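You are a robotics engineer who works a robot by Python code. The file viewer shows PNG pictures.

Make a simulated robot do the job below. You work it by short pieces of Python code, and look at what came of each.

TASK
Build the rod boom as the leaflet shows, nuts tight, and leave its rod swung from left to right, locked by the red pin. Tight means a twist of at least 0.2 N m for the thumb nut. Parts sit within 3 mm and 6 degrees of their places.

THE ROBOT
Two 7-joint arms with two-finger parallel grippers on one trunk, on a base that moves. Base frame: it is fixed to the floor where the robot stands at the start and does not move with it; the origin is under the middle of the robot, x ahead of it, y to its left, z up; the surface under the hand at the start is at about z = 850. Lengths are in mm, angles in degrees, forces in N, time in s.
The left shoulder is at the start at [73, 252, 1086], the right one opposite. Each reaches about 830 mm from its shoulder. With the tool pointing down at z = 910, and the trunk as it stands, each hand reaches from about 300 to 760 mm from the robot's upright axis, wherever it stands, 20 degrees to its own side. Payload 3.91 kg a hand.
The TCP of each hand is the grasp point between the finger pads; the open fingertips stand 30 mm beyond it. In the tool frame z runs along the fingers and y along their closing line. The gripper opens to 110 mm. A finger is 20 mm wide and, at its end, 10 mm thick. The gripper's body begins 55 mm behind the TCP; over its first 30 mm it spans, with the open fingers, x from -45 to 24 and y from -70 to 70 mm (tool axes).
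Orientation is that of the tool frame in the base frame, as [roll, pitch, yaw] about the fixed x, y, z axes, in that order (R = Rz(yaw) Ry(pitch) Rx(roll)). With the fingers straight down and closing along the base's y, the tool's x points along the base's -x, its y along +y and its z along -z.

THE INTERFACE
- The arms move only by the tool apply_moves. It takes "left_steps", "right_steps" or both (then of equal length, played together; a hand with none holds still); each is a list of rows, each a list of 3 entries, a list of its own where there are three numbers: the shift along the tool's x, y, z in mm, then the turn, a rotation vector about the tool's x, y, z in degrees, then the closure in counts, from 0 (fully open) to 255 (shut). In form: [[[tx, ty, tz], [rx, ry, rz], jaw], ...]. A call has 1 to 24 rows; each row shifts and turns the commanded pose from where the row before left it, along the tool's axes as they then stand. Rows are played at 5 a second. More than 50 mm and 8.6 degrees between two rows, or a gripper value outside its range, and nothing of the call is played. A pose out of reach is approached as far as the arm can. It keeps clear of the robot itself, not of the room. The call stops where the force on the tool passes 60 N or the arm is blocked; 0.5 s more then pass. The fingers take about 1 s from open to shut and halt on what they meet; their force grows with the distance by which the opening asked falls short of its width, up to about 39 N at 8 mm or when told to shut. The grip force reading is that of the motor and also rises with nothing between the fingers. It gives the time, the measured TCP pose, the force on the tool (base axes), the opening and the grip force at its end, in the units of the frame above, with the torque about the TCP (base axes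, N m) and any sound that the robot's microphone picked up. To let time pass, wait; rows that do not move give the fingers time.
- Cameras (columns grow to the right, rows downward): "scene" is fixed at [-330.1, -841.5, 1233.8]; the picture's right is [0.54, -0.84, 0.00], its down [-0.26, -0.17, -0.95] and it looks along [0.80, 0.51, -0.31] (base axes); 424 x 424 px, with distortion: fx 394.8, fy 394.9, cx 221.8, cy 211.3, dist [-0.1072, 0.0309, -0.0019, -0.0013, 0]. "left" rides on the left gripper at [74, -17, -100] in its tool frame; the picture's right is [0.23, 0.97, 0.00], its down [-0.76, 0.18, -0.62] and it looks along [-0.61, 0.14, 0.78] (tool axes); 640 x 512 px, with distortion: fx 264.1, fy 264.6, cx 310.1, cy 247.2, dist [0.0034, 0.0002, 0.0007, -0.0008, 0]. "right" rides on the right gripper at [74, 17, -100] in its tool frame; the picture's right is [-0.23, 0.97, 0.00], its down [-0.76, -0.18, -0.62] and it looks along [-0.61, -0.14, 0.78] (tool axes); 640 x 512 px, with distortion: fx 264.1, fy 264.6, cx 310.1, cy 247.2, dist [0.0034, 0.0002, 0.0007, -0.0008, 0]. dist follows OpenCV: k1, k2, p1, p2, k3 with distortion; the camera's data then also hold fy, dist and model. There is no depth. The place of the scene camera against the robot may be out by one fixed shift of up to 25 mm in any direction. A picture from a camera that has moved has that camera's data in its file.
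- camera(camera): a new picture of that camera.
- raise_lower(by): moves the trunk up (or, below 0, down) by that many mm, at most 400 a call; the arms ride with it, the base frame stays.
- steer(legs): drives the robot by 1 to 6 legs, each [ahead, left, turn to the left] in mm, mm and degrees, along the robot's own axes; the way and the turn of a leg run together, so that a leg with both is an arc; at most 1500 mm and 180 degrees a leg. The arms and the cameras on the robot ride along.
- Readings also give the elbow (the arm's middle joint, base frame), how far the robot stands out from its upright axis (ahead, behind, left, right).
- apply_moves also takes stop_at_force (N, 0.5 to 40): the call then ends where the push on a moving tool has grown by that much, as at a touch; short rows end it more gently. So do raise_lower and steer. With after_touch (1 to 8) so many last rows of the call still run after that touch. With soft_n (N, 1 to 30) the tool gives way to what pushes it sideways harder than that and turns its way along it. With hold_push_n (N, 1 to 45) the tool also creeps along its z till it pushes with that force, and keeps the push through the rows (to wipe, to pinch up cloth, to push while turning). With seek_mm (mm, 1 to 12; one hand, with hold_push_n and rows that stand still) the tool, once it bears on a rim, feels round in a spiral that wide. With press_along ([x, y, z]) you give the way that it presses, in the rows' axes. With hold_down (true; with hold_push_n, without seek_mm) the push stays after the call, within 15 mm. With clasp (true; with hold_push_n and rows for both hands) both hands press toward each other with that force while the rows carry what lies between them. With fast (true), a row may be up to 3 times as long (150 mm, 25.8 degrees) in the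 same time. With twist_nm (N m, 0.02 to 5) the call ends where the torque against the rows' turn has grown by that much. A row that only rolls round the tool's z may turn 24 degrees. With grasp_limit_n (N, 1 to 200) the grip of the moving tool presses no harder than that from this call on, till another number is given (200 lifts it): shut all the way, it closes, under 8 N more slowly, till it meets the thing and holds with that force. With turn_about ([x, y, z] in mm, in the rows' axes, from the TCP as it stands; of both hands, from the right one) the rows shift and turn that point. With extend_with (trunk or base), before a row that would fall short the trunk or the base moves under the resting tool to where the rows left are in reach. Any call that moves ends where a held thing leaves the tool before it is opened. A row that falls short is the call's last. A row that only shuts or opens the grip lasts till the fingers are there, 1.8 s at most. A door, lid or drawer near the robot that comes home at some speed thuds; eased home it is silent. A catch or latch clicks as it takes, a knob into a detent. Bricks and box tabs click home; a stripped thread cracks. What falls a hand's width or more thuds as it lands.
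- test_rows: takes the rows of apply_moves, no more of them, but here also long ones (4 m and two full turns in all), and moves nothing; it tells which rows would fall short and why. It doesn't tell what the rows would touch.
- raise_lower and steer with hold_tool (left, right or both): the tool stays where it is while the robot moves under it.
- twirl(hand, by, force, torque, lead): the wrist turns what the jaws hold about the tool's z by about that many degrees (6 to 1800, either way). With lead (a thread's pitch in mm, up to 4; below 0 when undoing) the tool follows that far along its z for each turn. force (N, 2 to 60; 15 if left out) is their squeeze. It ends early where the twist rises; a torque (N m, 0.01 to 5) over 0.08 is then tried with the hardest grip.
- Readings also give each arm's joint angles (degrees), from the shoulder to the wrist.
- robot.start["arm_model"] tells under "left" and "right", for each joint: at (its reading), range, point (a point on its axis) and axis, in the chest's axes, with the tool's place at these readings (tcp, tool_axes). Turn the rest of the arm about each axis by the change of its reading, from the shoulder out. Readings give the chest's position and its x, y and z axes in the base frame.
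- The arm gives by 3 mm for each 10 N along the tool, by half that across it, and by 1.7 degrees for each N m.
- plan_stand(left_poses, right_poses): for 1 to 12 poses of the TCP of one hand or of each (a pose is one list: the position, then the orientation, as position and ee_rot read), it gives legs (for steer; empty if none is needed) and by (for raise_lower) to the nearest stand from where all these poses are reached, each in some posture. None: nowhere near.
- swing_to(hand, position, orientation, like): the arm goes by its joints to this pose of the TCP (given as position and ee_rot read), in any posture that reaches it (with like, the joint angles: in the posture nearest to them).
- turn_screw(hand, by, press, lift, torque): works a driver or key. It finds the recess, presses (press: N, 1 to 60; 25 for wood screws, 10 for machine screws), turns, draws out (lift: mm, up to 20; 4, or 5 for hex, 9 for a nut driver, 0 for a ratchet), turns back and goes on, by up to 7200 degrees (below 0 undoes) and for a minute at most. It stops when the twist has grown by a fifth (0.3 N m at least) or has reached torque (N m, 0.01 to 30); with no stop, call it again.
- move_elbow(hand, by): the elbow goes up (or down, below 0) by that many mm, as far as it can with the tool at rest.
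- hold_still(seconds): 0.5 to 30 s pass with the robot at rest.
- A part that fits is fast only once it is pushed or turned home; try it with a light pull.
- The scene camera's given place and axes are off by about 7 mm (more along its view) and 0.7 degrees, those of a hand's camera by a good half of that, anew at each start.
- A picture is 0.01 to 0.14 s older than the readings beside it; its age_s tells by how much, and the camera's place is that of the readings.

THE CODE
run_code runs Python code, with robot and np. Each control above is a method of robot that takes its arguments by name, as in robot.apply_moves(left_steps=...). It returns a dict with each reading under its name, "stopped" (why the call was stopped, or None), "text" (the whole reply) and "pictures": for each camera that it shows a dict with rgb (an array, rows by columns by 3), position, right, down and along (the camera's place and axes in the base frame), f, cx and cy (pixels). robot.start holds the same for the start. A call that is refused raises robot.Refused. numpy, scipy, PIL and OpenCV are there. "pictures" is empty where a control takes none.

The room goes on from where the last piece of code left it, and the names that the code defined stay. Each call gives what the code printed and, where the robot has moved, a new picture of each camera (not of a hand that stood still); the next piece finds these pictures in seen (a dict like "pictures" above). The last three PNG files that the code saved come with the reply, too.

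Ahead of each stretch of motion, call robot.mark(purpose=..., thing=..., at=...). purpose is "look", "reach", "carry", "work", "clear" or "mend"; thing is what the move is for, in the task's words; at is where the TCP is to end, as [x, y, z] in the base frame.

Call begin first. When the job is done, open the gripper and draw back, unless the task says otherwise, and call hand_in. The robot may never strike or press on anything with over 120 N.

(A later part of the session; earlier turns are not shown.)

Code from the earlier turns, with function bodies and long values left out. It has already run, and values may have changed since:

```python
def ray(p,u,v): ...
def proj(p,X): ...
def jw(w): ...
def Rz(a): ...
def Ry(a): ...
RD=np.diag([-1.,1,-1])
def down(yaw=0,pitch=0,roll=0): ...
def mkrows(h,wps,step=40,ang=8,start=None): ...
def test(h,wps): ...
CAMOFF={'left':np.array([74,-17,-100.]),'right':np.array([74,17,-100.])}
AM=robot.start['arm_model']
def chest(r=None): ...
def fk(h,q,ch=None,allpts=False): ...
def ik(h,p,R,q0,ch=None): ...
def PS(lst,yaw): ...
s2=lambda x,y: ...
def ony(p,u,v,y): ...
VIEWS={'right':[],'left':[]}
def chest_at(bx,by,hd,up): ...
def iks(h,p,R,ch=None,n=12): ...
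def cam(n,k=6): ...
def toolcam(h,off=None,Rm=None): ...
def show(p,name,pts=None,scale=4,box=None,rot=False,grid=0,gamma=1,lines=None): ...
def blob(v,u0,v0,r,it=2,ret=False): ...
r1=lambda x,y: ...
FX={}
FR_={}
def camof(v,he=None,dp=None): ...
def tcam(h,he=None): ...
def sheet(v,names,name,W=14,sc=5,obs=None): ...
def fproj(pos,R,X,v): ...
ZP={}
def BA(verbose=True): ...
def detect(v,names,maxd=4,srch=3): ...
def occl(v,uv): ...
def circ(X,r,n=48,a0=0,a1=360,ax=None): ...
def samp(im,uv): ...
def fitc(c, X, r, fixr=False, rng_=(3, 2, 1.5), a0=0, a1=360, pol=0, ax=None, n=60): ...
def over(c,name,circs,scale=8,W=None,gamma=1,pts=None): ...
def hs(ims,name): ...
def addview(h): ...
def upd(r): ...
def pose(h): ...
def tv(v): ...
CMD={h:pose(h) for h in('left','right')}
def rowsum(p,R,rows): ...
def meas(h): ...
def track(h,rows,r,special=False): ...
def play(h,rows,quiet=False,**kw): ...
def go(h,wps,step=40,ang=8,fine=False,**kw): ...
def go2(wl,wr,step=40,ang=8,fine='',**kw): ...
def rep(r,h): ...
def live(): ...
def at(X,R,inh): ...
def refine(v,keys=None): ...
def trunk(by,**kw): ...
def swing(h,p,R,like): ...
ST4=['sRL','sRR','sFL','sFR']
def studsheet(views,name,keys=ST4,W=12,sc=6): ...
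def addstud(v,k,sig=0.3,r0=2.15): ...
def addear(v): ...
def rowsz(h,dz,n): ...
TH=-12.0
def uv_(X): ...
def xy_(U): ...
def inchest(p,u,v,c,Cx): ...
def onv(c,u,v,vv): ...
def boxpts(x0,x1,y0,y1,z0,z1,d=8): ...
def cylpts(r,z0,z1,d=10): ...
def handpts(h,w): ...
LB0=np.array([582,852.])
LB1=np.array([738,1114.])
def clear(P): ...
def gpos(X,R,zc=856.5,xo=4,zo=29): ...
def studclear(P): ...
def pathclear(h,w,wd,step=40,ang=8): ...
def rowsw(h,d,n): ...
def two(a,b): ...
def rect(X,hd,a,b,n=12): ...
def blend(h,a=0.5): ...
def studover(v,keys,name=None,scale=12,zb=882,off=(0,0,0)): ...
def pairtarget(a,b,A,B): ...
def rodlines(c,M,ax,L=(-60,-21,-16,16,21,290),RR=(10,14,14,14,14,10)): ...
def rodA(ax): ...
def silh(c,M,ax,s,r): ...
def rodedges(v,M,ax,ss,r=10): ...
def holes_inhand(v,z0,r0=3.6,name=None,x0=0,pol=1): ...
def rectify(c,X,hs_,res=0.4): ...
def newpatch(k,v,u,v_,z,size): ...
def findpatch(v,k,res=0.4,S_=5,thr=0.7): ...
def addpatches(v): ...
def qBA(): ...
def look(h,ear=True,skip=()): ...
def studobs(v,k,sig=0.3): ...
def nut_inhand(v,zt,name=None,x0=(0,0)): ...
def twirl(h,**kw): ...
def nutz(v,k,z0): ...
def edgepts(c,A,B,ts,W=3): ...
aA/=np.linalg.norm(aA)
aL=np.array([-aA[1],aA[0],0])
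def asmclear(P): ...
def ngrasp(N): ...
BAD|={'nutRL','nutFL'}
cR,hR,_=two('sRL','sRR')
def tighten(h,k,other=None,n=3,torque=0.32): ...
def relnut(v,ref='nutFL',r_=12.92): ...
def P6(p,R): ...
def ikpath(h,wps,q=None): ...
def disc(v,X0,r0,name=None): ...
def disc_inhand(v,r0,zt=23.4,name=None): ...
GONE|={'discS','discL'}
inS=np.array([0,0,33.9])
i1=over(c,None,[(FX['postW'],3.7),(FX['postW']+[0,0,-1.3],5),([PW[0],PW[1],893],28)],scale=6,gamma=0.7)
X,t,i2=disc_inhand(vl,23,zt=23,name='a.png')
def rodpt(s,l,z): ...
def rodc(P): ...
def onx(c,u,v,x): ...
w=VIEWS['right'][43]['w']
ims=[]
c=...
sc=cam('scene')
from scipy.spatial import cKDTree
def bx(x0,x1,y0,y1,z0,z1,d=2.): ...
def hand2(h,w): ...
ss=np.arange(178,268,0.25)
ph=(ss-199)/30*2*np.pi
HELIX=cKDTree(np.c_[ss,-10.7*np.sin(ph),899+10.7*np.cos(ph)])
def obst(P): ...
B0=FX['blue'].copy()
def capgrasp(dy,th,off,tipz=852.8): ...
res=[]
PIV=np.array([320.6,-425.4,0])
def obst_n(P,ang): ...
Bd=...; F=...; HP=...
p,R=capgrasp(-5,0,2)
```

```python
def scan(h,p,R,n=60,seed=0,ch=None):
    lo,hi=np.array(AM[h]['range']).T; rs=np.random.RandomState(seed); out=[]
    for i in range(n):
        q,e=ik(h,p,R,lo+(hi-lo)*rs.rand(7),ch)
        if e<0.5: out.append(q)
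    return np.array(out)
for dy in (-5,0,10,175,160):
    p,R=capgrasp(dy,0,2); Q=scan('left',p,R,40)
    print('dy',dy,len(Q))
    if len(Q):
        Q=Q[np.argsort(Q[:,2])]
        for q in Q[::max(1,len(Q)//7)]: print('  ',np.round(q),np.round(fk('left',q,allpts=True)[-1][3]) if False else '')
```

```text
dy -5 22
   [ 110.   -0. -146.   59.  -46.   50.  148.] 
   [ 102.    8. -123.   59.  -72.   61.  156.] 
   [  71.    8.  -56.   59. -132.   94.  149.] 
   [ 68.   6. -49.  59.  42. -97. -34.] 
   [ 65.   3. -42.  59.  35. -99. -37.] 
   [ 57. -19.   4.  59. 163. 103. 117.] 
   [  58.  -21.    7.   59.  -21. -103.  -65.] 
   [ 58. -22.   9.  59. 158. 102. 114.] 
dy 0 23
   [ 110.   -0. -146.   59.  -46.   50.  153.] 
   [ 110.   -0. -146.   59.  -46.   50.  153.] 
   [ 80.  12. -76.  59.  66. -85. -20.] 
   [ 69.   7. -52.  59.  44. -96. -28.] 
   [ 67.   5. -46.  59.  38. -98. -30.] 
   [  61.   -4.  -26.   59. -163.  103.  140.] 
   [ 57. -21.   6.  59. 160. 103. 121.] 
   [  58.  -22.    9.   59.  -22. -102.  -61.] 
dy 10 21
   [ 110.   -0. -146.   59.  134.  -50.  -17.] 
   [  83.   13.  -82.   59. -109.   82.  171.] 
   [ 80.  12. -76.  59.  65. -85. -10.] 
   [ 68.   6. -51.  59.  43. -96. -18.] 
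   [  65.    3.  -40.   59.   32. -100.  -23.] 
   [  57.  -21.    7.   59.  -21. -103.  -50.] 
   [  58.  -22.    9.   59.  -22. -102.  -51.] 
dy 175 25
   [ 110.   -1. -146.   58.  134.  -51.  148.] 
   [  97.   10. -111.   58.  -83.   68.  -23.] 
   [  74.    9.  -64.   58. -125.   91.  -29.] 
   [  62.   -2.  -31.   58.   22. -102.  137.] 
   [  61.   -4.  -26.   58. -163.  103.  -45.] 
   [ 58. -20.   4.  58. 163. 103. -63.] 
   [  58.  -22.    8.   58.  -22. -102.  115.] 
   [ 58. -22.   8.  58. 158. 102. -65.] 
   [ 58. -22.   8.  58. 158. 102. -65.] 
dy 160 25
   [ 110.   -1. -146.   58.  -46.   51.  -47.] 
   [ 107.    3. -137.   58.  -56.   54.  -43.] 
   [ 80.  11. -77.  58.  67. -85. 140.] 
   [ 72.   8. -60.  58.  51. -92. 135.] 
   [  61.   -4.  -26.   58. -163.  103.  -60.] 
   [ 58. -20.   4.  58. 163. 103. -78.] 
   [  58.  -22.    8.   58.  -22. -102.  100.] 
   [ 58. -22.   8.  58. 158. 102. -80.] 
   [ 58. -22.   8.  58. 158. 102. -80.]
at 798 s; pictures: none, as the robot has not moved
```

```python
def chest_at(dn):
    t=dn/109.; c=np.array([-6.6,-327.5,1240.8])*(1-t)+t*np.array([37.8,-337.9,1125.4]); a=13.3+t*15.3
    return c,Rz(-12)@Ry(a)
print(chest(),chest_at(0))
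def margin(h,p,R,ch,q0):
    lo,hi=np.array(AM[h]['range']).T; best=None
    for d3 in (-40,-20,0,20,40):
        q=np.array(q0,float); q[2]+=d3; q,e=ik(h,np.array(p,float),R,q,ch)
        m=np.minimum(q-lo,hi-q).min() if e<0.5 else -e
        if best is None or m>best[0]: best=(round(m,1),np.round(q))
    return best
p,R=capgrasp(-4,0,2)
for dn in (0,40,60,80,109):
    ch=chest_at(dn); print('down',dn)
    print('  R cap  ',margin('right',p,R,ch,[93,-10,-80,45,70,-85,120]))
    print('  R capH ',margin('right',p+[0,0,70],R,ch,[93,-10,-80,45,70,-85,120]))
    print('  R postH',margin('right',[237,-445,975],down(0),ch,[73,24,-85,132,68,-105,77]))
    print('  L pin  ',margin('left',[277,-199,925],down(-12),ch,[85,40,-90,135,-105,95,-90]))
    print('  L pinH ',margin('left',[277,-199,990],down(-12),ch,[85,40,-90,135,-105,95,-90]))
    print('  L earH ',margin('left',[267,-455,990],down(-12),ch,[86,2,-91,113,-106,95,-70]))
```

```text
(array([  -5.1, -327.8, 1240.9]), array([[ 0.95,  0.21,  0.23],
       [-0.2 ,  0.98, -0.05],
       [-0.23,  0.  ,  0.97]])) (array([  -6.6, -327.5, 1240.8]), array([[ 0.95,  0.21,  0.23],
       [-0.2 ,  0.98, -0.05],
       [-0.23,  0.  ,  0.97]]))
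down 0
  R cap   (np.float64(-19.0), array([ 86., -22., -90.,  19.,  78., -74., 112.]))
  R capH  (np.float64(-9.5), array([ 93., -22., -90.,  21.,  83., -81., 113.]))
  R postH (np.float64(11.9), array([ 88.,  25., -90., 132.,  75., -94.,  94.]))
  L pin   (np.float64(2.7), array([  95.,   49., -111.,  141., -115.,   78.,  -84.]))
  L pinH  (np.float64(-10.1), array([  74.,   49.,  -73.,  143., -104.,  102.,  -90.]))
  L earH  (np.float64(25.1), array([ 99.,   2., -96., 108., -96.,  86., -74.]))
down 40
  R cap   (np.float64(-3.4), array([ 96., -22., -90.,  23.,  81., -80., 114.]))
  R capH  (np.float64(3.4), array([105., -20., -94.,  29.,  91., -85., 118.]))
  R postH (np.float64(7.9), array([  89.,   23.,  -78.,  136.,   79., -106.,   98.]))
  L pin   (np.float64(-17.1), array([  59.,   43.,  -57.,  143., -113.,  114.,  -95.]))
  L pinH  (np.float64(-25.8), array([ 76.,  43., -59., 143., -94., 114., -86.]))
  L earH  (np.float64(23.8), array([106.,   2., -90., 111., -93.,  91., -70.]))
down 60
  R cap   (np.float64(3.9), array([100., -19., -88.,  30.,  79., -84., 118.]))
  R capH  (np.float64(6.5), array([110., -17., -93.,  36.,  90., -87., 122.]))
  R postH (np.float64(6.5), array([  99.,   23.,  -81.,  138.,   86., -101.,  102.]))
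  L pin   (np.float64(-26.9), array([  69.,   43.,  -60.,  143., -105.,  114.,  -90.]))
  L pinH  (np.float64(-31.5), array([ 84.,  42., -59., 143., -87., 114., -83.]))
  L earH  (np.float64(21.0), array([109.,   1., -86., 113., -91.,  94., -69.]))
down 80
  R cap   (np.float64(7.2), array([105., -16., -86.,  38.,  79., -87., 123.]))
  R capH  (np.float64(8.5), array([114., -14., -91.,  41.,  90., -89., 125.]))
  R postH (np.float64(5.4), array([  98.,   20.,  -73.,  139.,   88., -109.,  104.]))
  L pin   (np.float64(-35.4), array([ 78.,  43., -61., 143., -98., 114., -87.]))
  L pinH  (np.float64(-35.7), array([ 92.,  42., -59., 143., -80., 114., -80.]))
  L earH  (np.float64(18.2), array([113.,   1., -83., 113., -89.,  97., -67.]))
down 109
  R cap   (np.float64(10.3), array([114., -13., -92.,  46.,  88., -87., 128.]))
  R capH  (np.float64(10.5), array([121., -12., -88.,  47.,  91., -92., 128.]))
  R postH (np.float64(4.5), array([ 106.,   17.,  -69.,  139.,   95., -110.,  109.]))
  L pin   (np.float64(-45.2), array([ 90.,  41., -61., 143., -87., 114., -81.]))
  L pinH  (np.float64(-38.9), array([103.,  40., -57., 143., -70., 114., -75.]))
  L earH  (np.float64(14.5), array([119.,  -1., -79., 114., -85., 100., -65.]))
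at 798 s; pictures: none, as the robot has not moved
```

```python
def chest_b(dn,dx=0,dy=0,dth=0):
    c,C=chest_at(dn); b=np.array([-13.5,-323.6,0]); return b+Rz(-12)@[dx,dy,0]+Rz(dth)@(c-b),Rz(dth)@C
p,R=capgrasp(-4,0,2)
def evalst(dn,dx,dy,dth):
    ch=chest_b(dn,dx,dy,dth)
    return [margin('right',p,R,ch,[93,-10,-80,45,70,-85,120])[0],margin('right',[237,-445,975],down(0),ch,[73,24,-85,132,68,-105,77])[0],
      margin('right',[277,-199,925],down(30),ch,[85,-10,-90,100,70,-90,90])[0],margin('right',[277,-199,990],down(30),ch,[85,-10,-90,100,70,-90,90])[0],margin('right',[267,-455,990],down(0),ch,[73,24,-85,132,68,-105,77])[0],
      margin('left',[277,-199,925],down(-12),ch,[85,40,-100,135,-105,85,-90])[0],margin('left',[277,-199,990],down(-12),ch,[85,40,-100,135,-105,85,-90])[0],margin('left',[267,-455,925],down(-12),ch,[86,2,-91,113,-106,95,-70])[0]]
print('Rcap Rpost Rpin RpinH RearH | Lpin LpinH Lear')
for st in [(0,0,0,0),(60,0,0,0),(80,0,0,0),(109,0,0,0),(0,0,80,0),(40,0,60,0),(0,0,0,15),(40,0,0,15),(80,-50,60,0),(80,-40,0,15),(60,-40,80,0)]:
    print(st,np.array(evalst(*st)))
```

```text
Rcap Rpost Rpin RpinH RearH | Lpin LpinH Lear
(0, 0, 0, 0) [-19.   11.9   5.    4.2  16.    2.7 -10.1  25.2]
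(60, 0, 0, 0) [  3.9   6.5   3.1   2.5  11.  -26.9 -31.5  24.5]
(80, 0, 0, 0) [  7.2   5.4   2.4   1.6  10.1 -35.4 -35.7  22.8]
(109, 0, 0, 0) [ 10.3   4.5   1.2   1.    9.3 -45.2 -38.9  18.5]
(0, 0, 80, 0) [14.5  3.8 18.4 17.5  8.5  8.7  4.7 12.2]
(40, 0, 60, 0) [16.7  1.2 13.7 13.   6.1  1.  -8.1 15. ]
(0, 0, 0, 15) [27.8 -2.5 18.4 17.8  3.7 14.3 10.6 12.4]
(40, 0, 0, 15) [ 32.2 -18.6  17.5  17.1  -4.6   8.6   6.7  11.4]
(80, -50, 60, 0) [ 8.8  7.  14.7 14.1 12.7  5.   5.  15.7]
(80, -40, 0, 15) [31.6 -8.4 19.6 18.4  3.4 12.  12.  10.2]
(60, -40, 80, 0) [14.3  4.9 18.1 17.7 10.5  7.2  6.2 12.2]
at 798 s; pictures: none, as the robot has not moved
```

```python
print('Rcap Rpost Rpin RpinH RearH | Lpin LpinH Lear')
for st in [(0,0,0,8),(0,-20,0,10),(0,-30,0,12),(0,-30,20,10),(0,-40,0,15),(0,-45,30,13)]:
    print(st,np.array(evalst(*st)))
```

```text
Rcap Rpost Rpin RpinH RearH | Lpin LpinH Lear
(0, 0, 0, 8) [11.8  5.7 12.  11.4  9.5  8.8  4.8 18.6]
(0, -20, 0, 10) [ 6.6  7.1 14.7 14.4 11.  14.1 10.3 16.6]
(0, -30, 0, 12) [ 9.4  7.  17.1 16.8 11.  17.6 14.  14.5]
(0, -30, 20, 10) [12.2  6.4 18.5 18.1 10.5 16.9 13.3 12.9]
(0, -40, 0, 15) [17.7  6.1 20.5 20.4 10.  22.1 18.6 11.2]
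(0, -45, 30, 13) [20.   5.2 23.6 23.5  9.5 22.9 19.4  7.7]
at 798 s; pictures: none, as the robot has not moved
```

```python
pl=CMD['left'][0]; pr=CMD['right'][0]
robot.mark(purpose='clear',thing='medium disc',at=[float(pl[0]),float(pl[1]),990.])
r=play('left',[[[0,0,0],[0,0,0],int(jw(w))] for w in (46,52,56)],quiet=True)
r=go2([(pl+[0,0,20],None,jw(56),20),(pl+[0,2,62],None,jw(52),30)],[(pr+[0,0,25],None,None,25),(pr+[-25,10,105],None,None)])
robot.mark(purpose='carry',thing='small disc',at=[237.,-445.,937.])
r=upd(robot.steer(legs=[[-30,0,12]]))
for h in CMD: CMD[h]=meas(h); rep(r,h)
print(r['robot x, y, heading'],r['chest position'])
vl=look('left'); vr=look('right')
```

```text
left t 801.0 pos [239.2, -441.5, 991.4] rpy* [-0.   0.1 13. ] F [0.9, 0.0, 0.7] M [-0.01, -0.02, 0.01] w 52.3 g 0.1 stop None q [89, 2, -89, 114, -103, 96, -45]
   > left joints allow a turn about the tool's z of: [130.0, -220.0]
right t 801.0 pos [475.3, -704.5, 990.2] rpy* [0.2 0.1 0.2] F [0.2, 0.0, -0.8] M [-0.02, 0.02, 0.0] w 34.5 g 38.6 stop None q [83, 37, -67, 79, 72, -97, 25]
   > right joints allow a turn about the tool's z of: [150.0, -190.0]
left t 802.3 pos [227.0, -385.2, 991.8] rpy* [-0.1  0.  24.9] F [-0.4, -0.3, 0.3] M [0.0, 0.02, -0.01] w 52.3 g 0.0 stop None q [89, 2, -89, 114, -103, 96, -45]
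right t 802.3 pos [512.7, -593.6, 990.4] rpy* [ 0.2  0.  12.1] F [0.1, 0.4, -0.5] M [-0.01, 0.03, 0.01] w 34.5 g 38.1 stop None q [83, 37, -67, 79, 72, -97, 25]
[-38.9, -325.5, 0.0] [-35.7, -324.4, 1240.6]
look left 68 {'tR': 0.12, 'postW': 0.4, 'capR': 0.26, 'ear': 0.06} dp [-1.95  0.73 -0.48  0.03 -0.01  0.04]
look right 47 {'sp1': 0.02, 'sp2': 0.07} dp [-0.21  0.68  0.38  0.02 -0.    0.01]
at 802 s; pictures: scene, right, left
```

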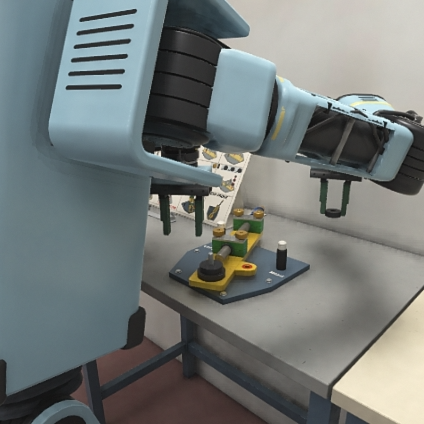

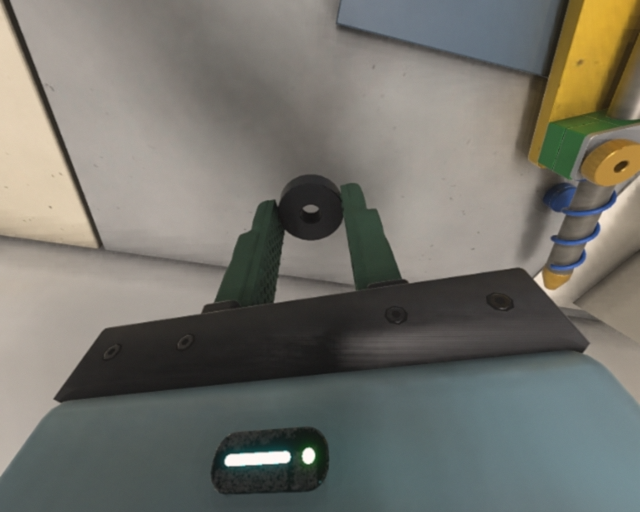

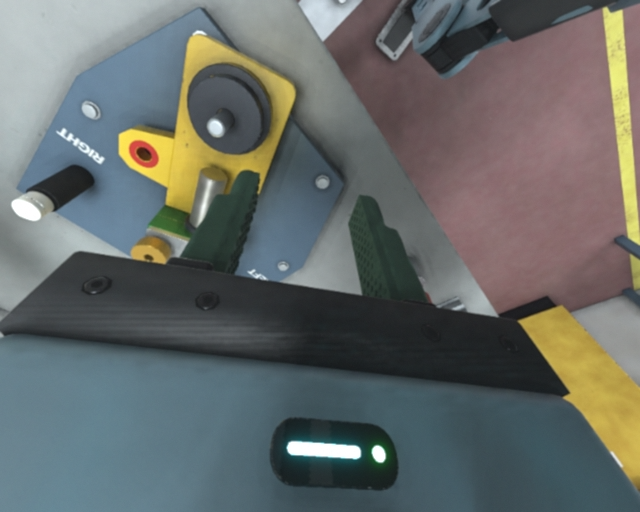

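```python
PW=FX['postW'].copy(); RW=down(8)
hov=at(PW+[0,0,6],RW,inS)
wl=[([260,-270,988],down(10),jw(46)),([277,-199,975],down(0),jw(44),25)]
wr=[([380,-530,992],down(10),None),(hov+[22,-22,12],RW,None),(hov,RW,None,15)]
test('left',wl); test('right',wr)
r=go2(wl,wr)
vr=look('right'); c=camof(vr); vl=look('left')
print('disc bottom',c['Tp']+c['TR']@inS,'post',FX['postW'])
X,t,i2=disc_inhand(vr,18,zt=23.9)
i1=over(c,None,[(FX['postW'],3.7),(FX['postW']+[0,0,-1.3],5),([PW[0],PW[1],893.5],28),([PW[0],PW[1],903.5],23)],scale=6,gamma=0.6)
hs([i1,i2],'a.png')
```

```text
every row is in reach
right hand would fall short: row 4, 5 (row 4: the arm would meet the other arm; short by 12.0 mm and 0.0 degrees; no clear posture reaches the last pose from here; it does with the base 0.0 mm ahead and 100.0 to the left; it does with the tool turned by [9.0, 12.0, 0.0] degrees about the base axes; with extend_with the robot looks for a place from which the rows are in reach)
left t 805.0 pos [275.8, -198.5, 975.3] rpy* [-0.1  0.   0.2] F [0.1, 0.2, 0.2] M [0.0, -0.01, -0.02] w 44.4 g 0.0 stop None q [90, 38, -90, 130, -104, 90, -88]
   > left joints allow a turn about the tool's z of: [80.0, -270.0]
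right t 805.0 pos [238.1, -444.4, 970.4] rpy* [-0.1  0.1  7.8] F [0.8, 0.5, 0.5] M [0.01, -0.05, -0.02] w 34.5 g 38.8 stop None q [76, 36, -80, 136, 70, -101, 88]
   > right joints allow a turn about the tool's z of: [90.0, -260.0]
look right 48 {} dp None
Traceback (most recent call last):
  File "code167", line 7, in <module>
    vr=look('right'); c=camof(vr); vl=look('left')
                                      ~~~~^^^^^^^^
  File "code85", line 36, in look
    o=detect(v,[k for k in live() if k not in ST4+['ear','discS'] and k not in skip and k not in v['obs']],maxd=6); v['obs'].update(o);
  File "code22", line 8, in detect
    r=FR_[k]*v['f']/dist*0.9; st=uv
      ~~~^^^
KeyError: 'discM'
at 805 s; pictures: scene, right, left
```

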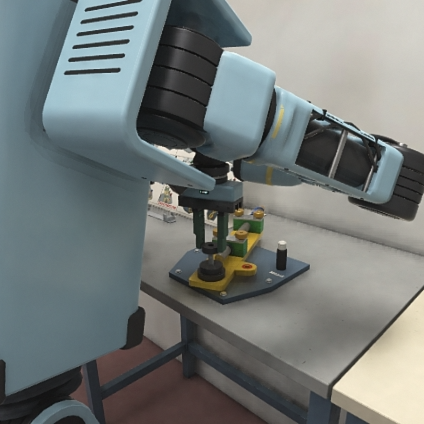

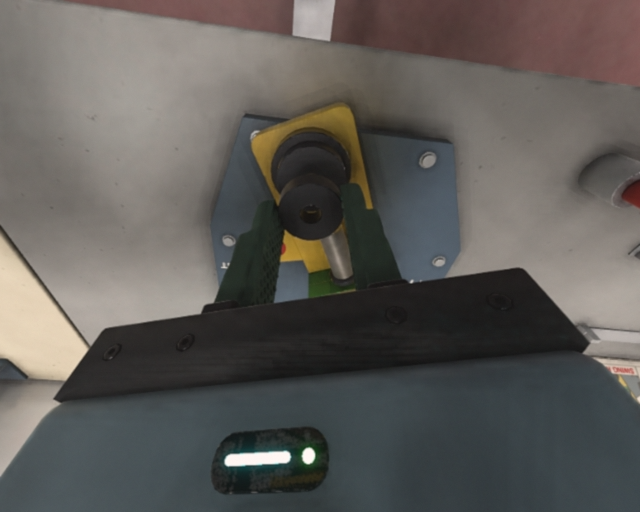

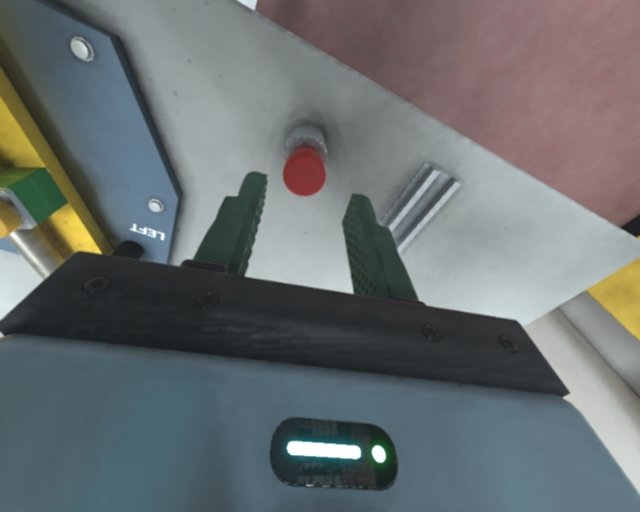

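```python
GONE|={'discM'}
vl=look('left'); vr=VIEWS['right'][48]; c=camof(vr)
print('disc bottom',c['Tp']+c['TR']@inS,'post',FX['postW'])
X,t,i2=disc_inhand(vr,18,zt=23.9)
i1=over(c,None,[(FX['postW'],3.7),(FX['postW']+[0,0,-1.3],5),([PW[0],PW[1],893.5],28),([PW[0],PW[1],903.5],23)],scale=6,gamma=0.6)
hs([i1,i2],'a.png')
ims=[]
for vv in [VIEWS['left'][68],VIEWS['left'][61],vl,vr]:
    cc=camof(vv)
    for k in ['scrB','scrL','scrR']:
        uv=proj(cc,FX[k])
        if 15<uv[0]<625 and 15<uv[1]<272:
            X,r_,e=fitc(cc,FX[k],7,rng_=(3,2,1.5),pol=-1); print(vv['hand'],k,np.round(X-FX[k],2),round(r_,2),round(e,2)); ims.append(over(cc,None,[(X,r_)],scale=5,W=16,gamma=0.8))
hs(ims,'b.png')
```

```text
look left 70 {'tL': 0.13, 'pin': 4.02} dp [-0.67  0.38 -0.48  0.02  0.03 -0.03]
disc bottom [ 236.94 -445.79  935.98] post [ 237.28 -444.67  930.29]
rim [ 0.14 -0.24 23.9 ] 17.78 0.12 by size [-0.76 -0.47 25.41] hole [-0.54 -0.24 23.9 ] 5.8 thick 7.0
left scrB [ 0.29 -0.15  0.  ] 6.48 0.11
left scrL [1.1  0.47 0.  ] 4.7 0.09
left scrR [-0.59  0.37  0.  ] 6.43 0.18
left scrB [-1.3  1.1  0. ] 7.55 0.12
left scrR [-0.53  0.28  0.  ] 6.45 0.12
left scrB [0.44 0.59 0.  ] 6.35 0.11
left scrL [1.15 0.95 0.  ] 4.84 0.11
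right scrB [-1.27 -1.17  0.  ] 6.43 0.09
right scrL [-0.7  -0.32  0.  ] 4.79 0.13
right scrR [-2.27 -0.67  0.  ] 6.63 0.1
at 805 s; pictures: a.png, b.png
```

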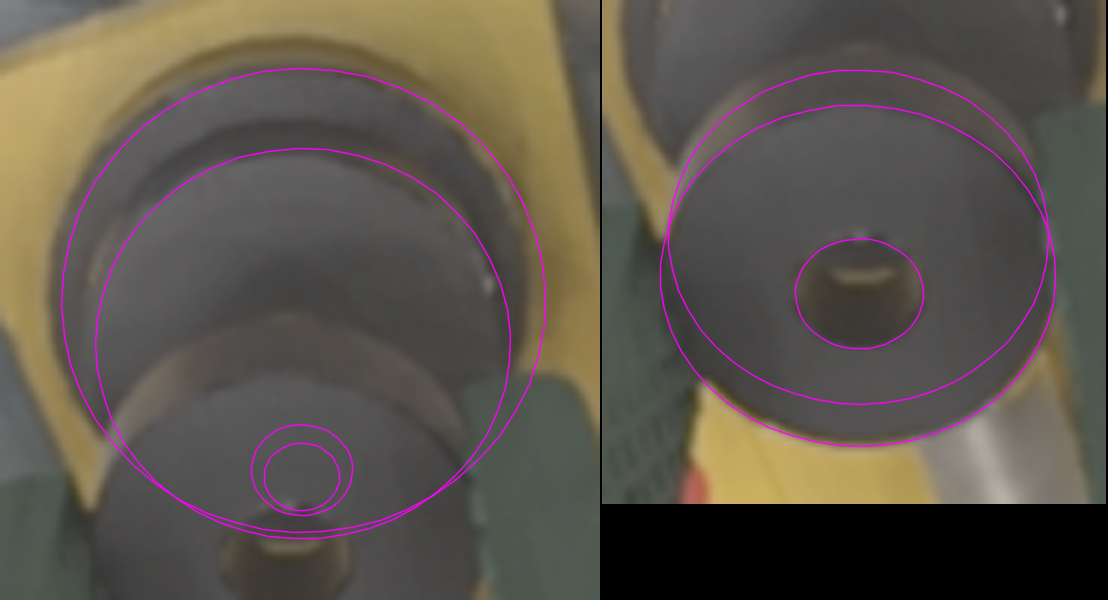

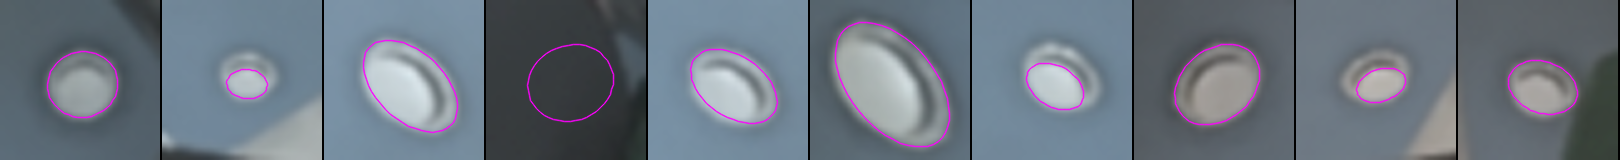

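```python
SCR={'cB':('scrB',6.45,[0.3,0.2]),'cL':('scrL',4.77,[1.1,0.7]),'cR':('scrR',6.45,[-0.55,0.3])}
for k,(s_,r_,o_) in SCR.items(): FX[k]=FX[s_]+[*o_,0]; FR_[k]=r_; BAD.add(k); ZP[k]=(FX[k][2],1.5)
def screws(v):
    cc=camof(v)
    for k,(s_,r0,o_) in SCR.items():
        uv=proj(cc,FX[k])
        if 15<uv[0]<625 and 15<uv[1]<285:
            X,r_,e=fitc(cc,FX[k],r0,rng_=(3,2,1.5),pol=-1)
            if abs(r_-r0)<0.3 and e<0.22 and np.linalg.norm(X-FX[k])<3.5 and cc['rgb'][int(uv[1]),int(uv[0])].mean()>85: v.setdefault('obs',{})[k]=(*proj(cc,X),0.35)
VIEWS['left'][70]['obs'].pop('pin',None); VIEWS['left'][69]['obs']={}; BAD.add('pin')
for vv in [VIEWS['left'][i] for i in (61,62,63,66,67,68,70)]+[VIEWS['right'][i] for i in (43,48)]: screws(vv)
qBA()
_look0=look
def look(h,**kw):
    v=addview(h); v['obs']={}; addpatches(v); screws(v)
    for it in range(2):
        o=detect(v,[k for k in live() if k not in ST4+['ear','discS'] and k not in kw.get('skip',()) and k not in v['obs']],maxd=6); v['obs'].update(o)
        if kw.get('ear',True):
            uv=proj(camof(v),FX['ear'])
            if 25<uv[0]<615 and 25<uv[1]<280 and not occl(v,uv): addear(v)
        qBA(); screws(v)
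    c=camof(v); e={k:round(float(np.linalg.norm(proj(c,FX[k])-np.array(o[:2]))),2) for k,o in v['obs'].items()}
    print('look',h,len(VIEWS[h])-1,e,'dp',v.get('dp')); return v
c=camof(vr); inS=np.array([-0.3,-0.25,33.9]); db=c['Tp']+c['TR']@inS; print(vr['obs'].keys(),vr['dp'],'disc bottom',db,'post',FX['postW'])
d=np.r_[(FX['postW']-db)[:2]*0.8,0]; print(d)
if np.linalg.norm(d)<2.5:
    rows=rowsw('right',d+[0,0,-3],1)+rowsw('right',[0,0,-9],3)+rowsw('right',[0,0,-15],4)+rowsw('right',[0,0,-9],5)
    r=play('right',rows,stop_at_force=6)
    vr=look('right'); c=camof(vr); print('disc bottom',c['Tp']+c['TR']@inS)
    X,t,i2=disc_inhand(vr,18,zt=23.9,name='a.png')
```

```text
dict_keys(['cB', 'cL', 'cR']) [ 1.11  1.    0.43  0.02 -0.02 -0.01] disc bottom [ 238.39 -444.99  936.41] post [ 237.26 -444.72  930.23]
[-0.91  0.22  0.  ]
right t 807.8 pos [237.1, -445.0, 942.1] rpy* [-0.   0.1  7.8] F [1.5, -0.4, 0.8] M [0.03, -0.01, 0.03] w 34.5 g 38.4 stop stopped in row 11 (right hand): the force on the tool changed by as much as was asked; the commanded pose now lies on the row's line, as far along as the tool got q [73, 37, -82, 134, 65, -99, 86]
   > right joints allow a turn about the tool's z of: [90.0, -270.0]
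   > stopped in row 11 (right hand): the force on the tool changed by as much as was asked; the commanded pose now lies on the row's line, as far along as the tool got
look right 49 {'cB': 0.1, 'postW': 0.12, 'cR': 0.21} dp [-0.05 -0.34  0.32 -0.03 -0.   -0.01]
disc bottom [ 237.01 -444.81  908.16]
rim [ 0.18 -0.17 23.9 ] 17.78 0.16 by size [-0.72 -0.4  25.4 ] hole [ 0.09 -0.12 23.9 ] 5.7 thick 11.75
at 808 s; pictures: scene, right, a.png
```

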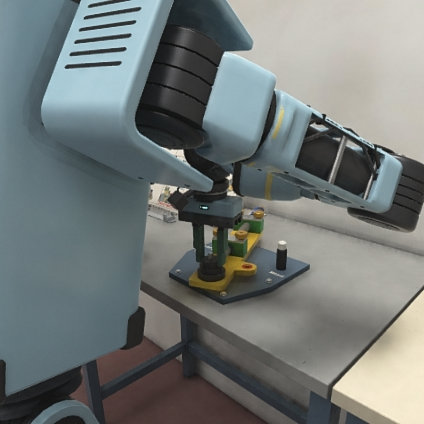

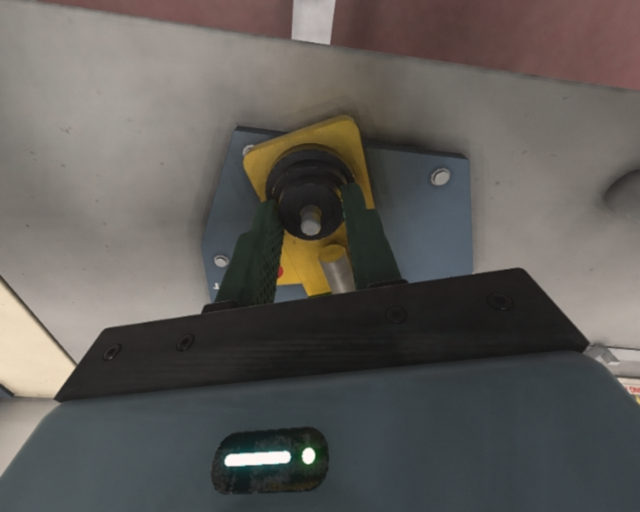

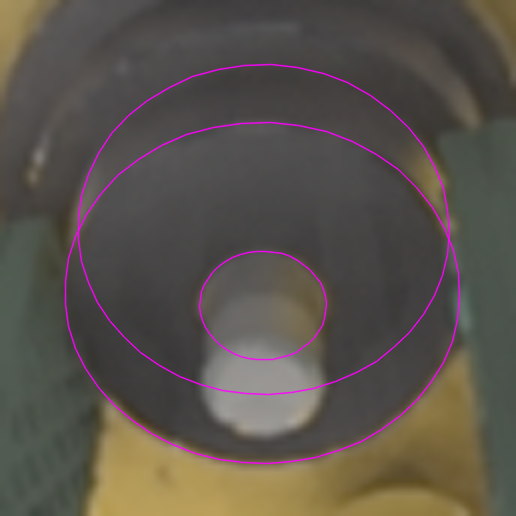

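```python
PW0=FX['postW'].copy(); EAR0=FX['ear'].copy(); ARMFIX={k:FX[k].copy() for k in ['postW','ear','nutRL','nutFL']+ST4}
GONE|={'postW','ear','nutRL','nutFL'}
tg=np.array([-0.225,0.974,0]); pr=meas('right')[0]
robot.mark(purpose='work',thing='rod boom, eased aside to free the blue cap',at=[float(x) for x in pr+5.5*tg])
r=play('right',rowsw('right',5.6*tg,5),stop_at_force=16)
vr=look('right',ear=False); c=camof(vr)
def postfit(v,X0):
    c=camof(v); X,r_,e=fitc(c,X0,3.9,rng_=(4,2,1.5),pol=-1); return X,r_,e
X0,r0,e0=postfit(VIEWS['right'][49],PW0); X1,r1,e1=postfit(vr,PW0+4*tg)
print(X0,r0,e0,X1,r1,e1,'moved',(X1-X0)@tg,'deg',np.degrees((X1-X0)@tg/85.6))
over(c,'a.png',[(X1,r1)],scale=8,W=40,gamma=0.7)
```

```text
right t 809.0 pos [236.3, -442.7, 941.9] rpy* [-0.4  0.   7.5] F [2.4, -8.2, 3.4] M [-0.08, -0.05, -0.01] w 34.5 g 38.3 stop None q [73, 36, -82, 134, 65, -100, 87]
   > right joints allow a turn about the tool's z of: [90.0, -270.0]
look right 50 {'cB': 0.06, 'cR': 0.11} dp [ 1.19  0.11  0.35  0.   -0.02  0.  ]
[ 236.97 -444.67  930.21] 5.042586856405774 0.03334039876483757 [ 236.65 -444.26  930.21] 5.035877693440731 0.07787759922736062 moved 0.46138759198303325 deg 0.3088266558449984
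at 809 s; pictures: scene, a.png
```

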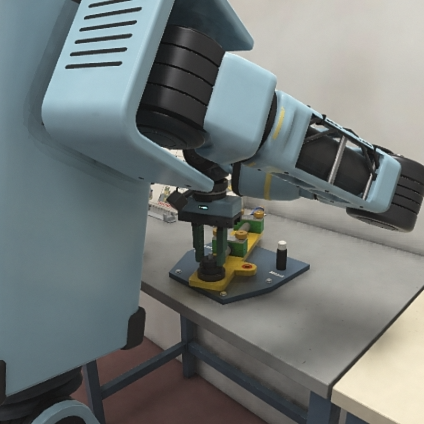

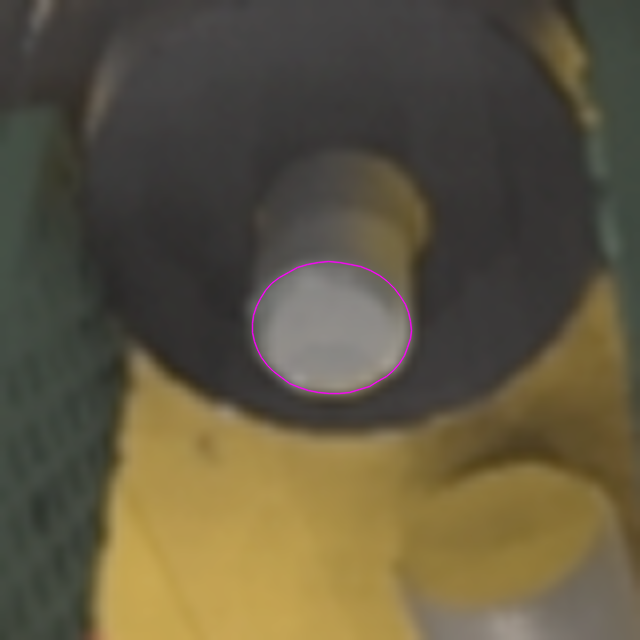

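```python
r=play('right',rowsw('right',4.6*tg,4),stop_at_force=10)
vr=look('right',ear=False); c=camof(vr)
X1,r1,e1=postfit(vr,c['Tp']*[1,1,0]+[0,-1.3,PW0[2]])
print(X1,r1,e1,'moved',(X1-X0)@tg,'deg',np.degrees((X1-X0)@tg/85.6))
over(c,'a.png',[(X1,r1)],scale=8,W=40,gamma=0.7)
```

```text
right t 810.2 pos [235.0, -437.5, 941.8] rpy* [-0.4 -0.1  7.6] F [2.4, -7.5, 0.7] M [-0.13, -0.1, -0.01] w 34.5 g 38.7 stop None q [73, 35, -82, 134, 65, -100, 88]
   > right joints allow a turn about the tool's z of: [90.0, -270.0]
look right 51 {'cB': 0.08, 'cR': 0.11} dp [-0.4  -0.04  0.53 -0.    0.   -0.01]
[ 236.89 -439.27  930.21] 4.364030180178211 0.131072329349544 moved 5.274721787049994 deg 3.530599258220421
at 810 s; pictures: scene, right, a.png
```

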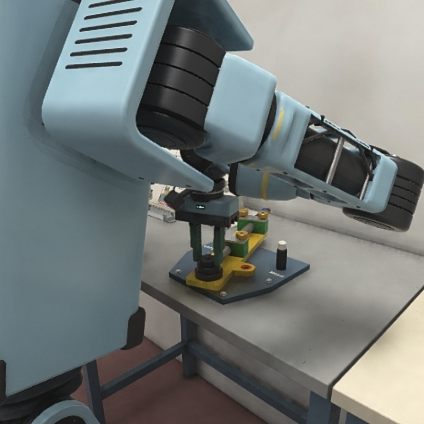

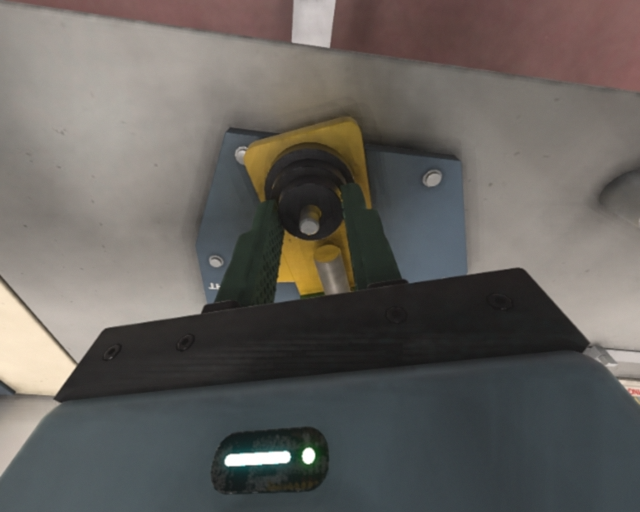

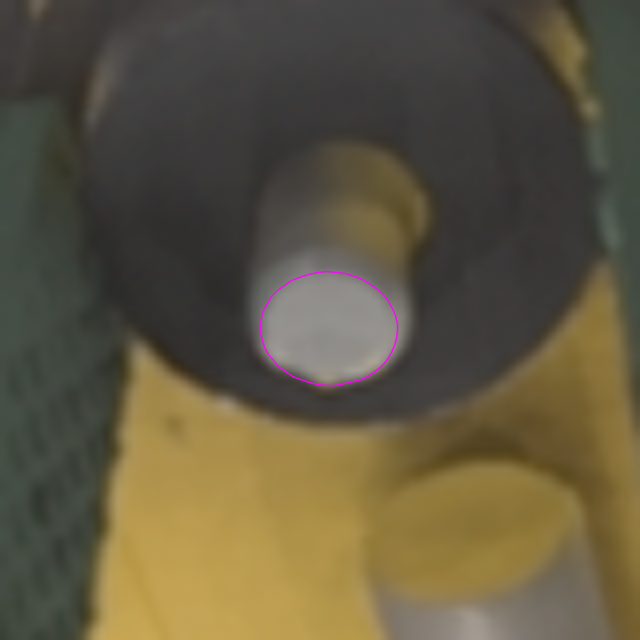

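```python
sc=cam('scene',10); p_,R_=meas('right')
tipw=lambda q:p_+R_@np.array(q,float)
def boxlines(x0,x1,y0,y1,z0,z1):
    L=[]
    for z in(z0,z1): L.append([tipw(q) for q in [(x0,y0,z),(x1,y0,z),(x1,y1,z),(x0,y1,z),(x0,y0,z)]])
    for x in(x0,x1):
        for y in(y0,y1): L.append([tipw((x,y,z0)),tipw((x,y,z1))])
    return [proj(sc,np.array(l)) for l in L]
a=show(sc,None,proj(sc,np.array([tipw([74,17,-100]),tipw([10,22,30]),tipw([10,-22,30])])),scale=8,box=(155,160,255,285),gamma=0.6)
b=show(sc,None,None,scale=8,box=(155,160,255,285),gamma=0.6,lines=boxlines(50,100,-7,41,-130,-78)+boxlines(-45,24,-56,56,-105,-55))
hs([a,b],'a.png')
```

```text
at 810 s; pictures: a.png
```

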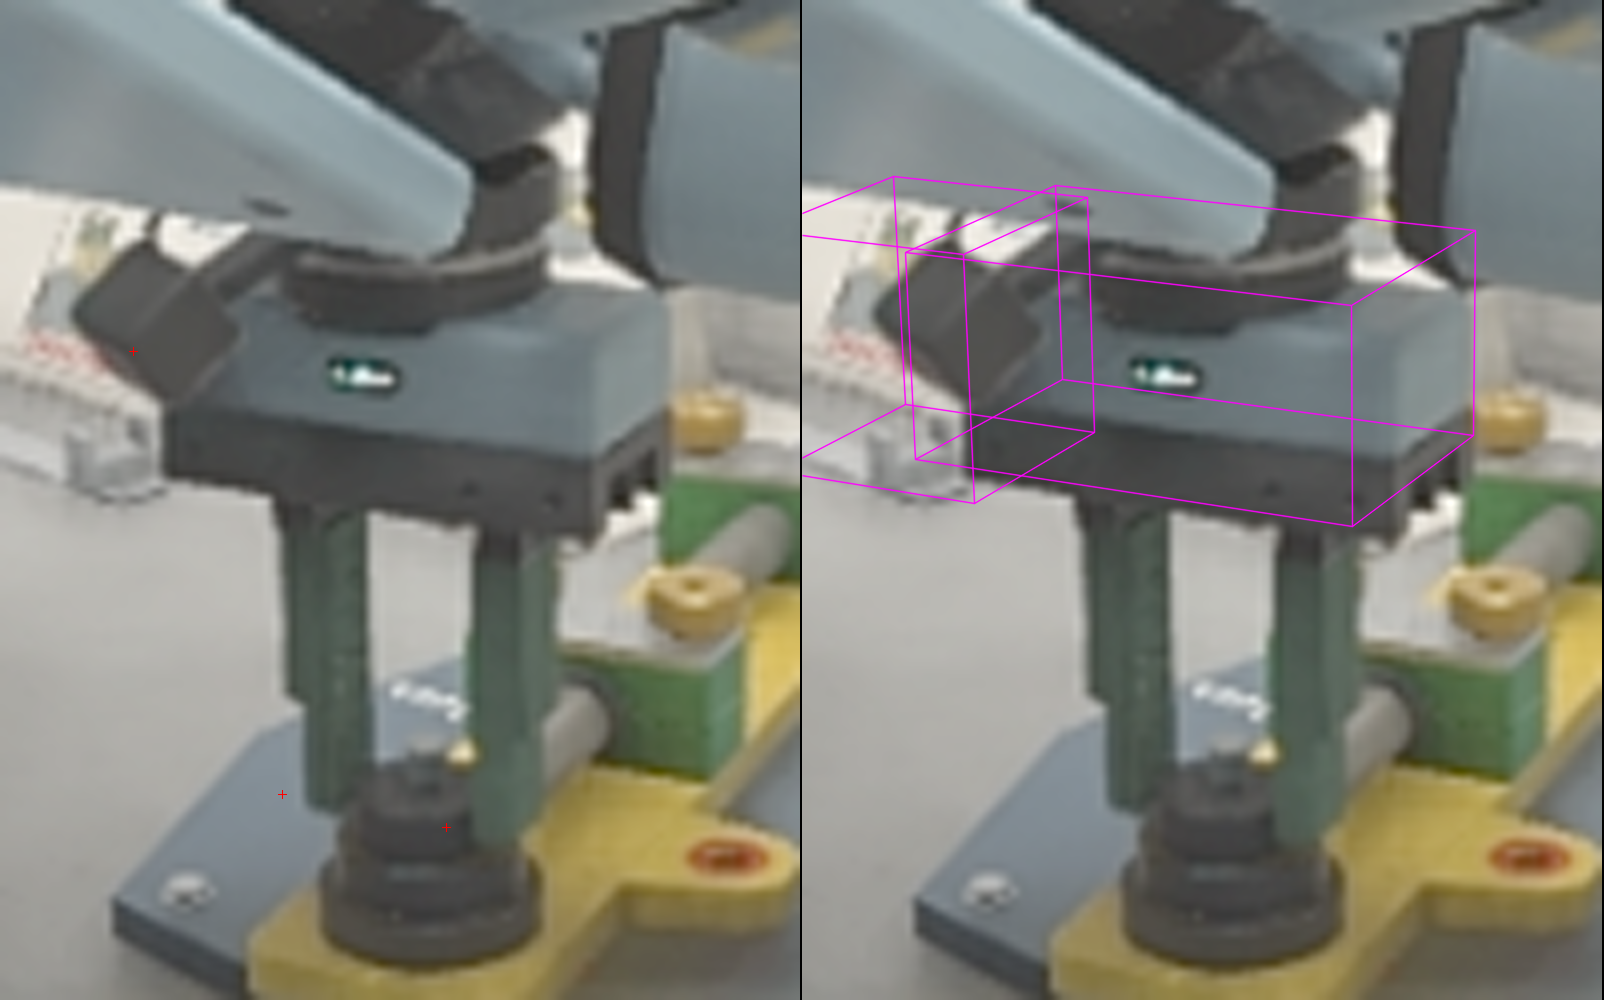

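```python
def hand2(h,w):
    cy=CAMOFF[h][1]
    F=np.vstack([bx(-10,10,w/2,w/2+10,0,30),bx(-10,10,-w/2-10,-w/2,0,30),bx(-10,10,w/2,w/2+15,-55,0),bx(-10,10,-w/2-15,-w/2,-55,0)])
    B=np.vstack([bx(-45,24,-58,58,-108,-55,4),cylpts(42,-150,-110),cylpts(50,-235,-150),bx(58,100,cy-19,cy+19,-130,-88,5)])
    return F,B
pg,Rg=capgrasp(-4,0,1.5); F,Bd=hand2('right',38); HP=np.vstack([F,Bd])
print([np.round(obst_n(pg+[0,0,dz]+HP@Rg.T,3.4),1) for dz in(0,30,70)])
pr=meas('right')[0]; Rr0=meas('right')[1]
W=[(pr+[0,1.5,48],Rr0,jw(44),30),([330,-420,1000],down(-25),jw(42)),(pg+[-55,-12,110],down(-72),jw(40)),(pg+[-5,-2,72],Rg,jw(40),25)]
p,R=pr,Rr0; mm=[]
for row in mkrows('right',W,15,3,start=(pr,Rr0)):
    p,R=rowsum(p,R,[row]); mm.append(obst_n(p+HP@R.T,3.4))
print(np.min(mm[3:],0)); rt=test('right',W)
if 'every row' in rt['text']:
    robot.mark(purpose='clear',thing='small disc',at=[float(x) for x in W[0][0]])
    r=play('right',[[[0,0,0],[0,0,0],int(jw(w))] for w in (35,41,45)],quiet=True)
    r=go('right',W[:1])
    robot.mark(purpose='reach',thing='blue cap',at=[float(x) for x in pg])
    r=go('right',W[1:])
    vr=look('right',ear=False); c=camof(vr)
    over(c,'a.png',[([B0[0],B0[1],861.5],12.8),([B0[0],B0[1],850],12.8)],scale=8,W=50,gamma=0.7)
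```

```text
[array([14.4, 10.8,  4. , 10.8, 12.6]), array([14.5, 10.8, 25.8, 15.8, 11.9]), array([24.4, 21. , 30.8, 28.9, 12.4])]
[25.12 21.79  9.51 17.08 17.04]
every row is in reach
right t 813.2 pos [236.2, -434.2, 988.4] rpy* [0.  0.1 8.2] F [0.0, -0.3, -0.3] M [-0.01, -0.02, 0.01] w 44.3 g 0.0 stop None q [81, 34, -81, 136, 75, -101, 91]
   > right joints allow a turn about the tool's z of: [80.0, -260.0]
right t 816.5 pos [559.7, -350.3, 954.7] rpy* [  0.    0.2 -80.8] F [-0.2, -0.3, 0.2] M [-0.01, 0.03, -0.01] w 39.7 g 0.0 stop None q [89, -5, -72, 36, 66, -89, 119]
   > right joints allow a turn about the tool's z of: [50.0, -290.0]
look right 52 {'tL': 0.25, 'cL': 0.07, 'capL': 0.43} dp [-0.14  1.18  0.53  0.04  0.02 -0.04]
at 816 s; pictures: scene, right, a.png
```

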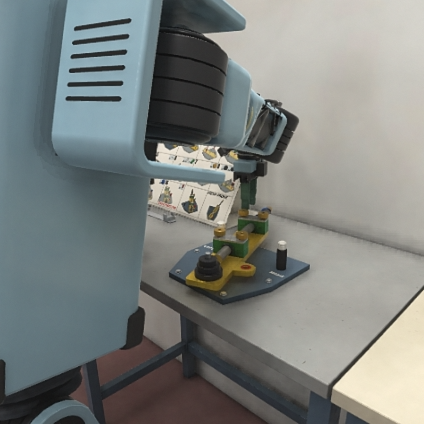

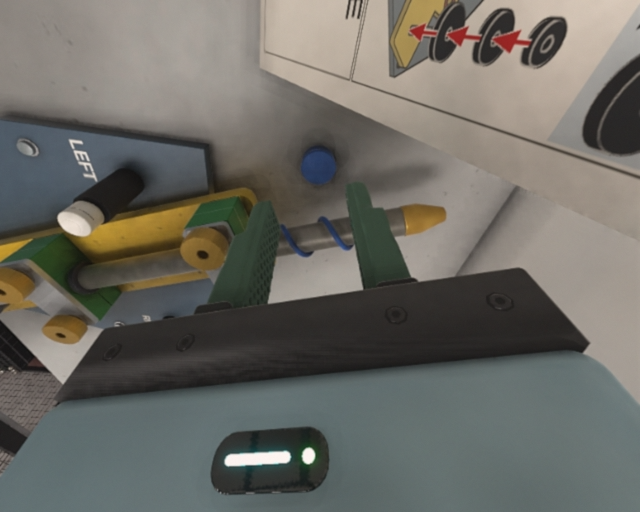

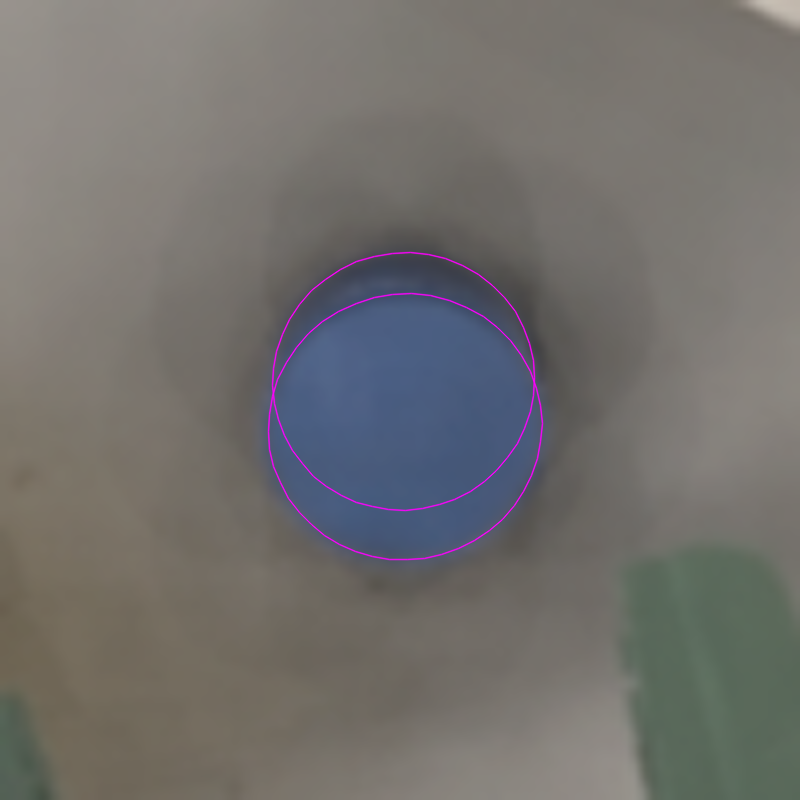

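```python
def rotp(P,ang): return Rz(-ang)@(np.array(P)-PIV)+PIV
c=camof(vr); Xn,rn,en=fitc(c,rotp(ARMFIX['nutFL'],3.4),13,rng_=(4,2,1.5))
a0=np.degrees(np.arctan2(*(ARMFIX['nutFL']-PIV)[[1,0]])); a1=np.degrees(np.arctan2(*(Xn-PIV)[[1,0]])); print('nut',Xn,rn,en,'boom turned',a0-a1)
ANG=a0-a1
if ANG>2.5:
    blend('right',0.6)
    r=go('right',[(pg+[-1,0,40],Rg,jw(39),16),(pg+[0,0,10],Rg,jw(38),10),(pg+[0,0,0.4],Rg,jw(38),5)],stop_at_force=8)
    vr=look('right',ear=False); c=camof(vr)
    X,r_,e=fitc(c,[B0[0],B0[1],861.5],12.8,rng_=(3,2,1.5)); print(X,r_,e,'in tool',c['TR'].T@(X-c['Tp']),c['Tp'])
    over(c,'a.png',[(X,r_),([X[0],X[1],850],r_)],scale=8,W=50,gamma=0.7)
```

```text
nut [ 493.95 -371.24  933.9 ] 12.593129890037579 0.11021422503967712 boom turned 3.8079147174479893
right t 819.8 pos [563.5, -351.4, 883.0] rpy* [  0.    0.2 -81.1] F [0.6, 0.5, 0.9] M [0.02, -0.01, 0.02] w 38.1 g 0.0 stop None q [86, -16, -74, 10, 67, -77, 107]
   > right joints allow a turn about the tool's z of: [60.0, -280.0]
look right 53 {} dp None
[ 564.88 -351.52  861.5 ] 12.847160662279544 0.1343044292232809 in tool [-1.26  2.25 21.57] [ 562.43 -350.71  883.07]
at 820 s; pictures: scene, right, a.png
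```

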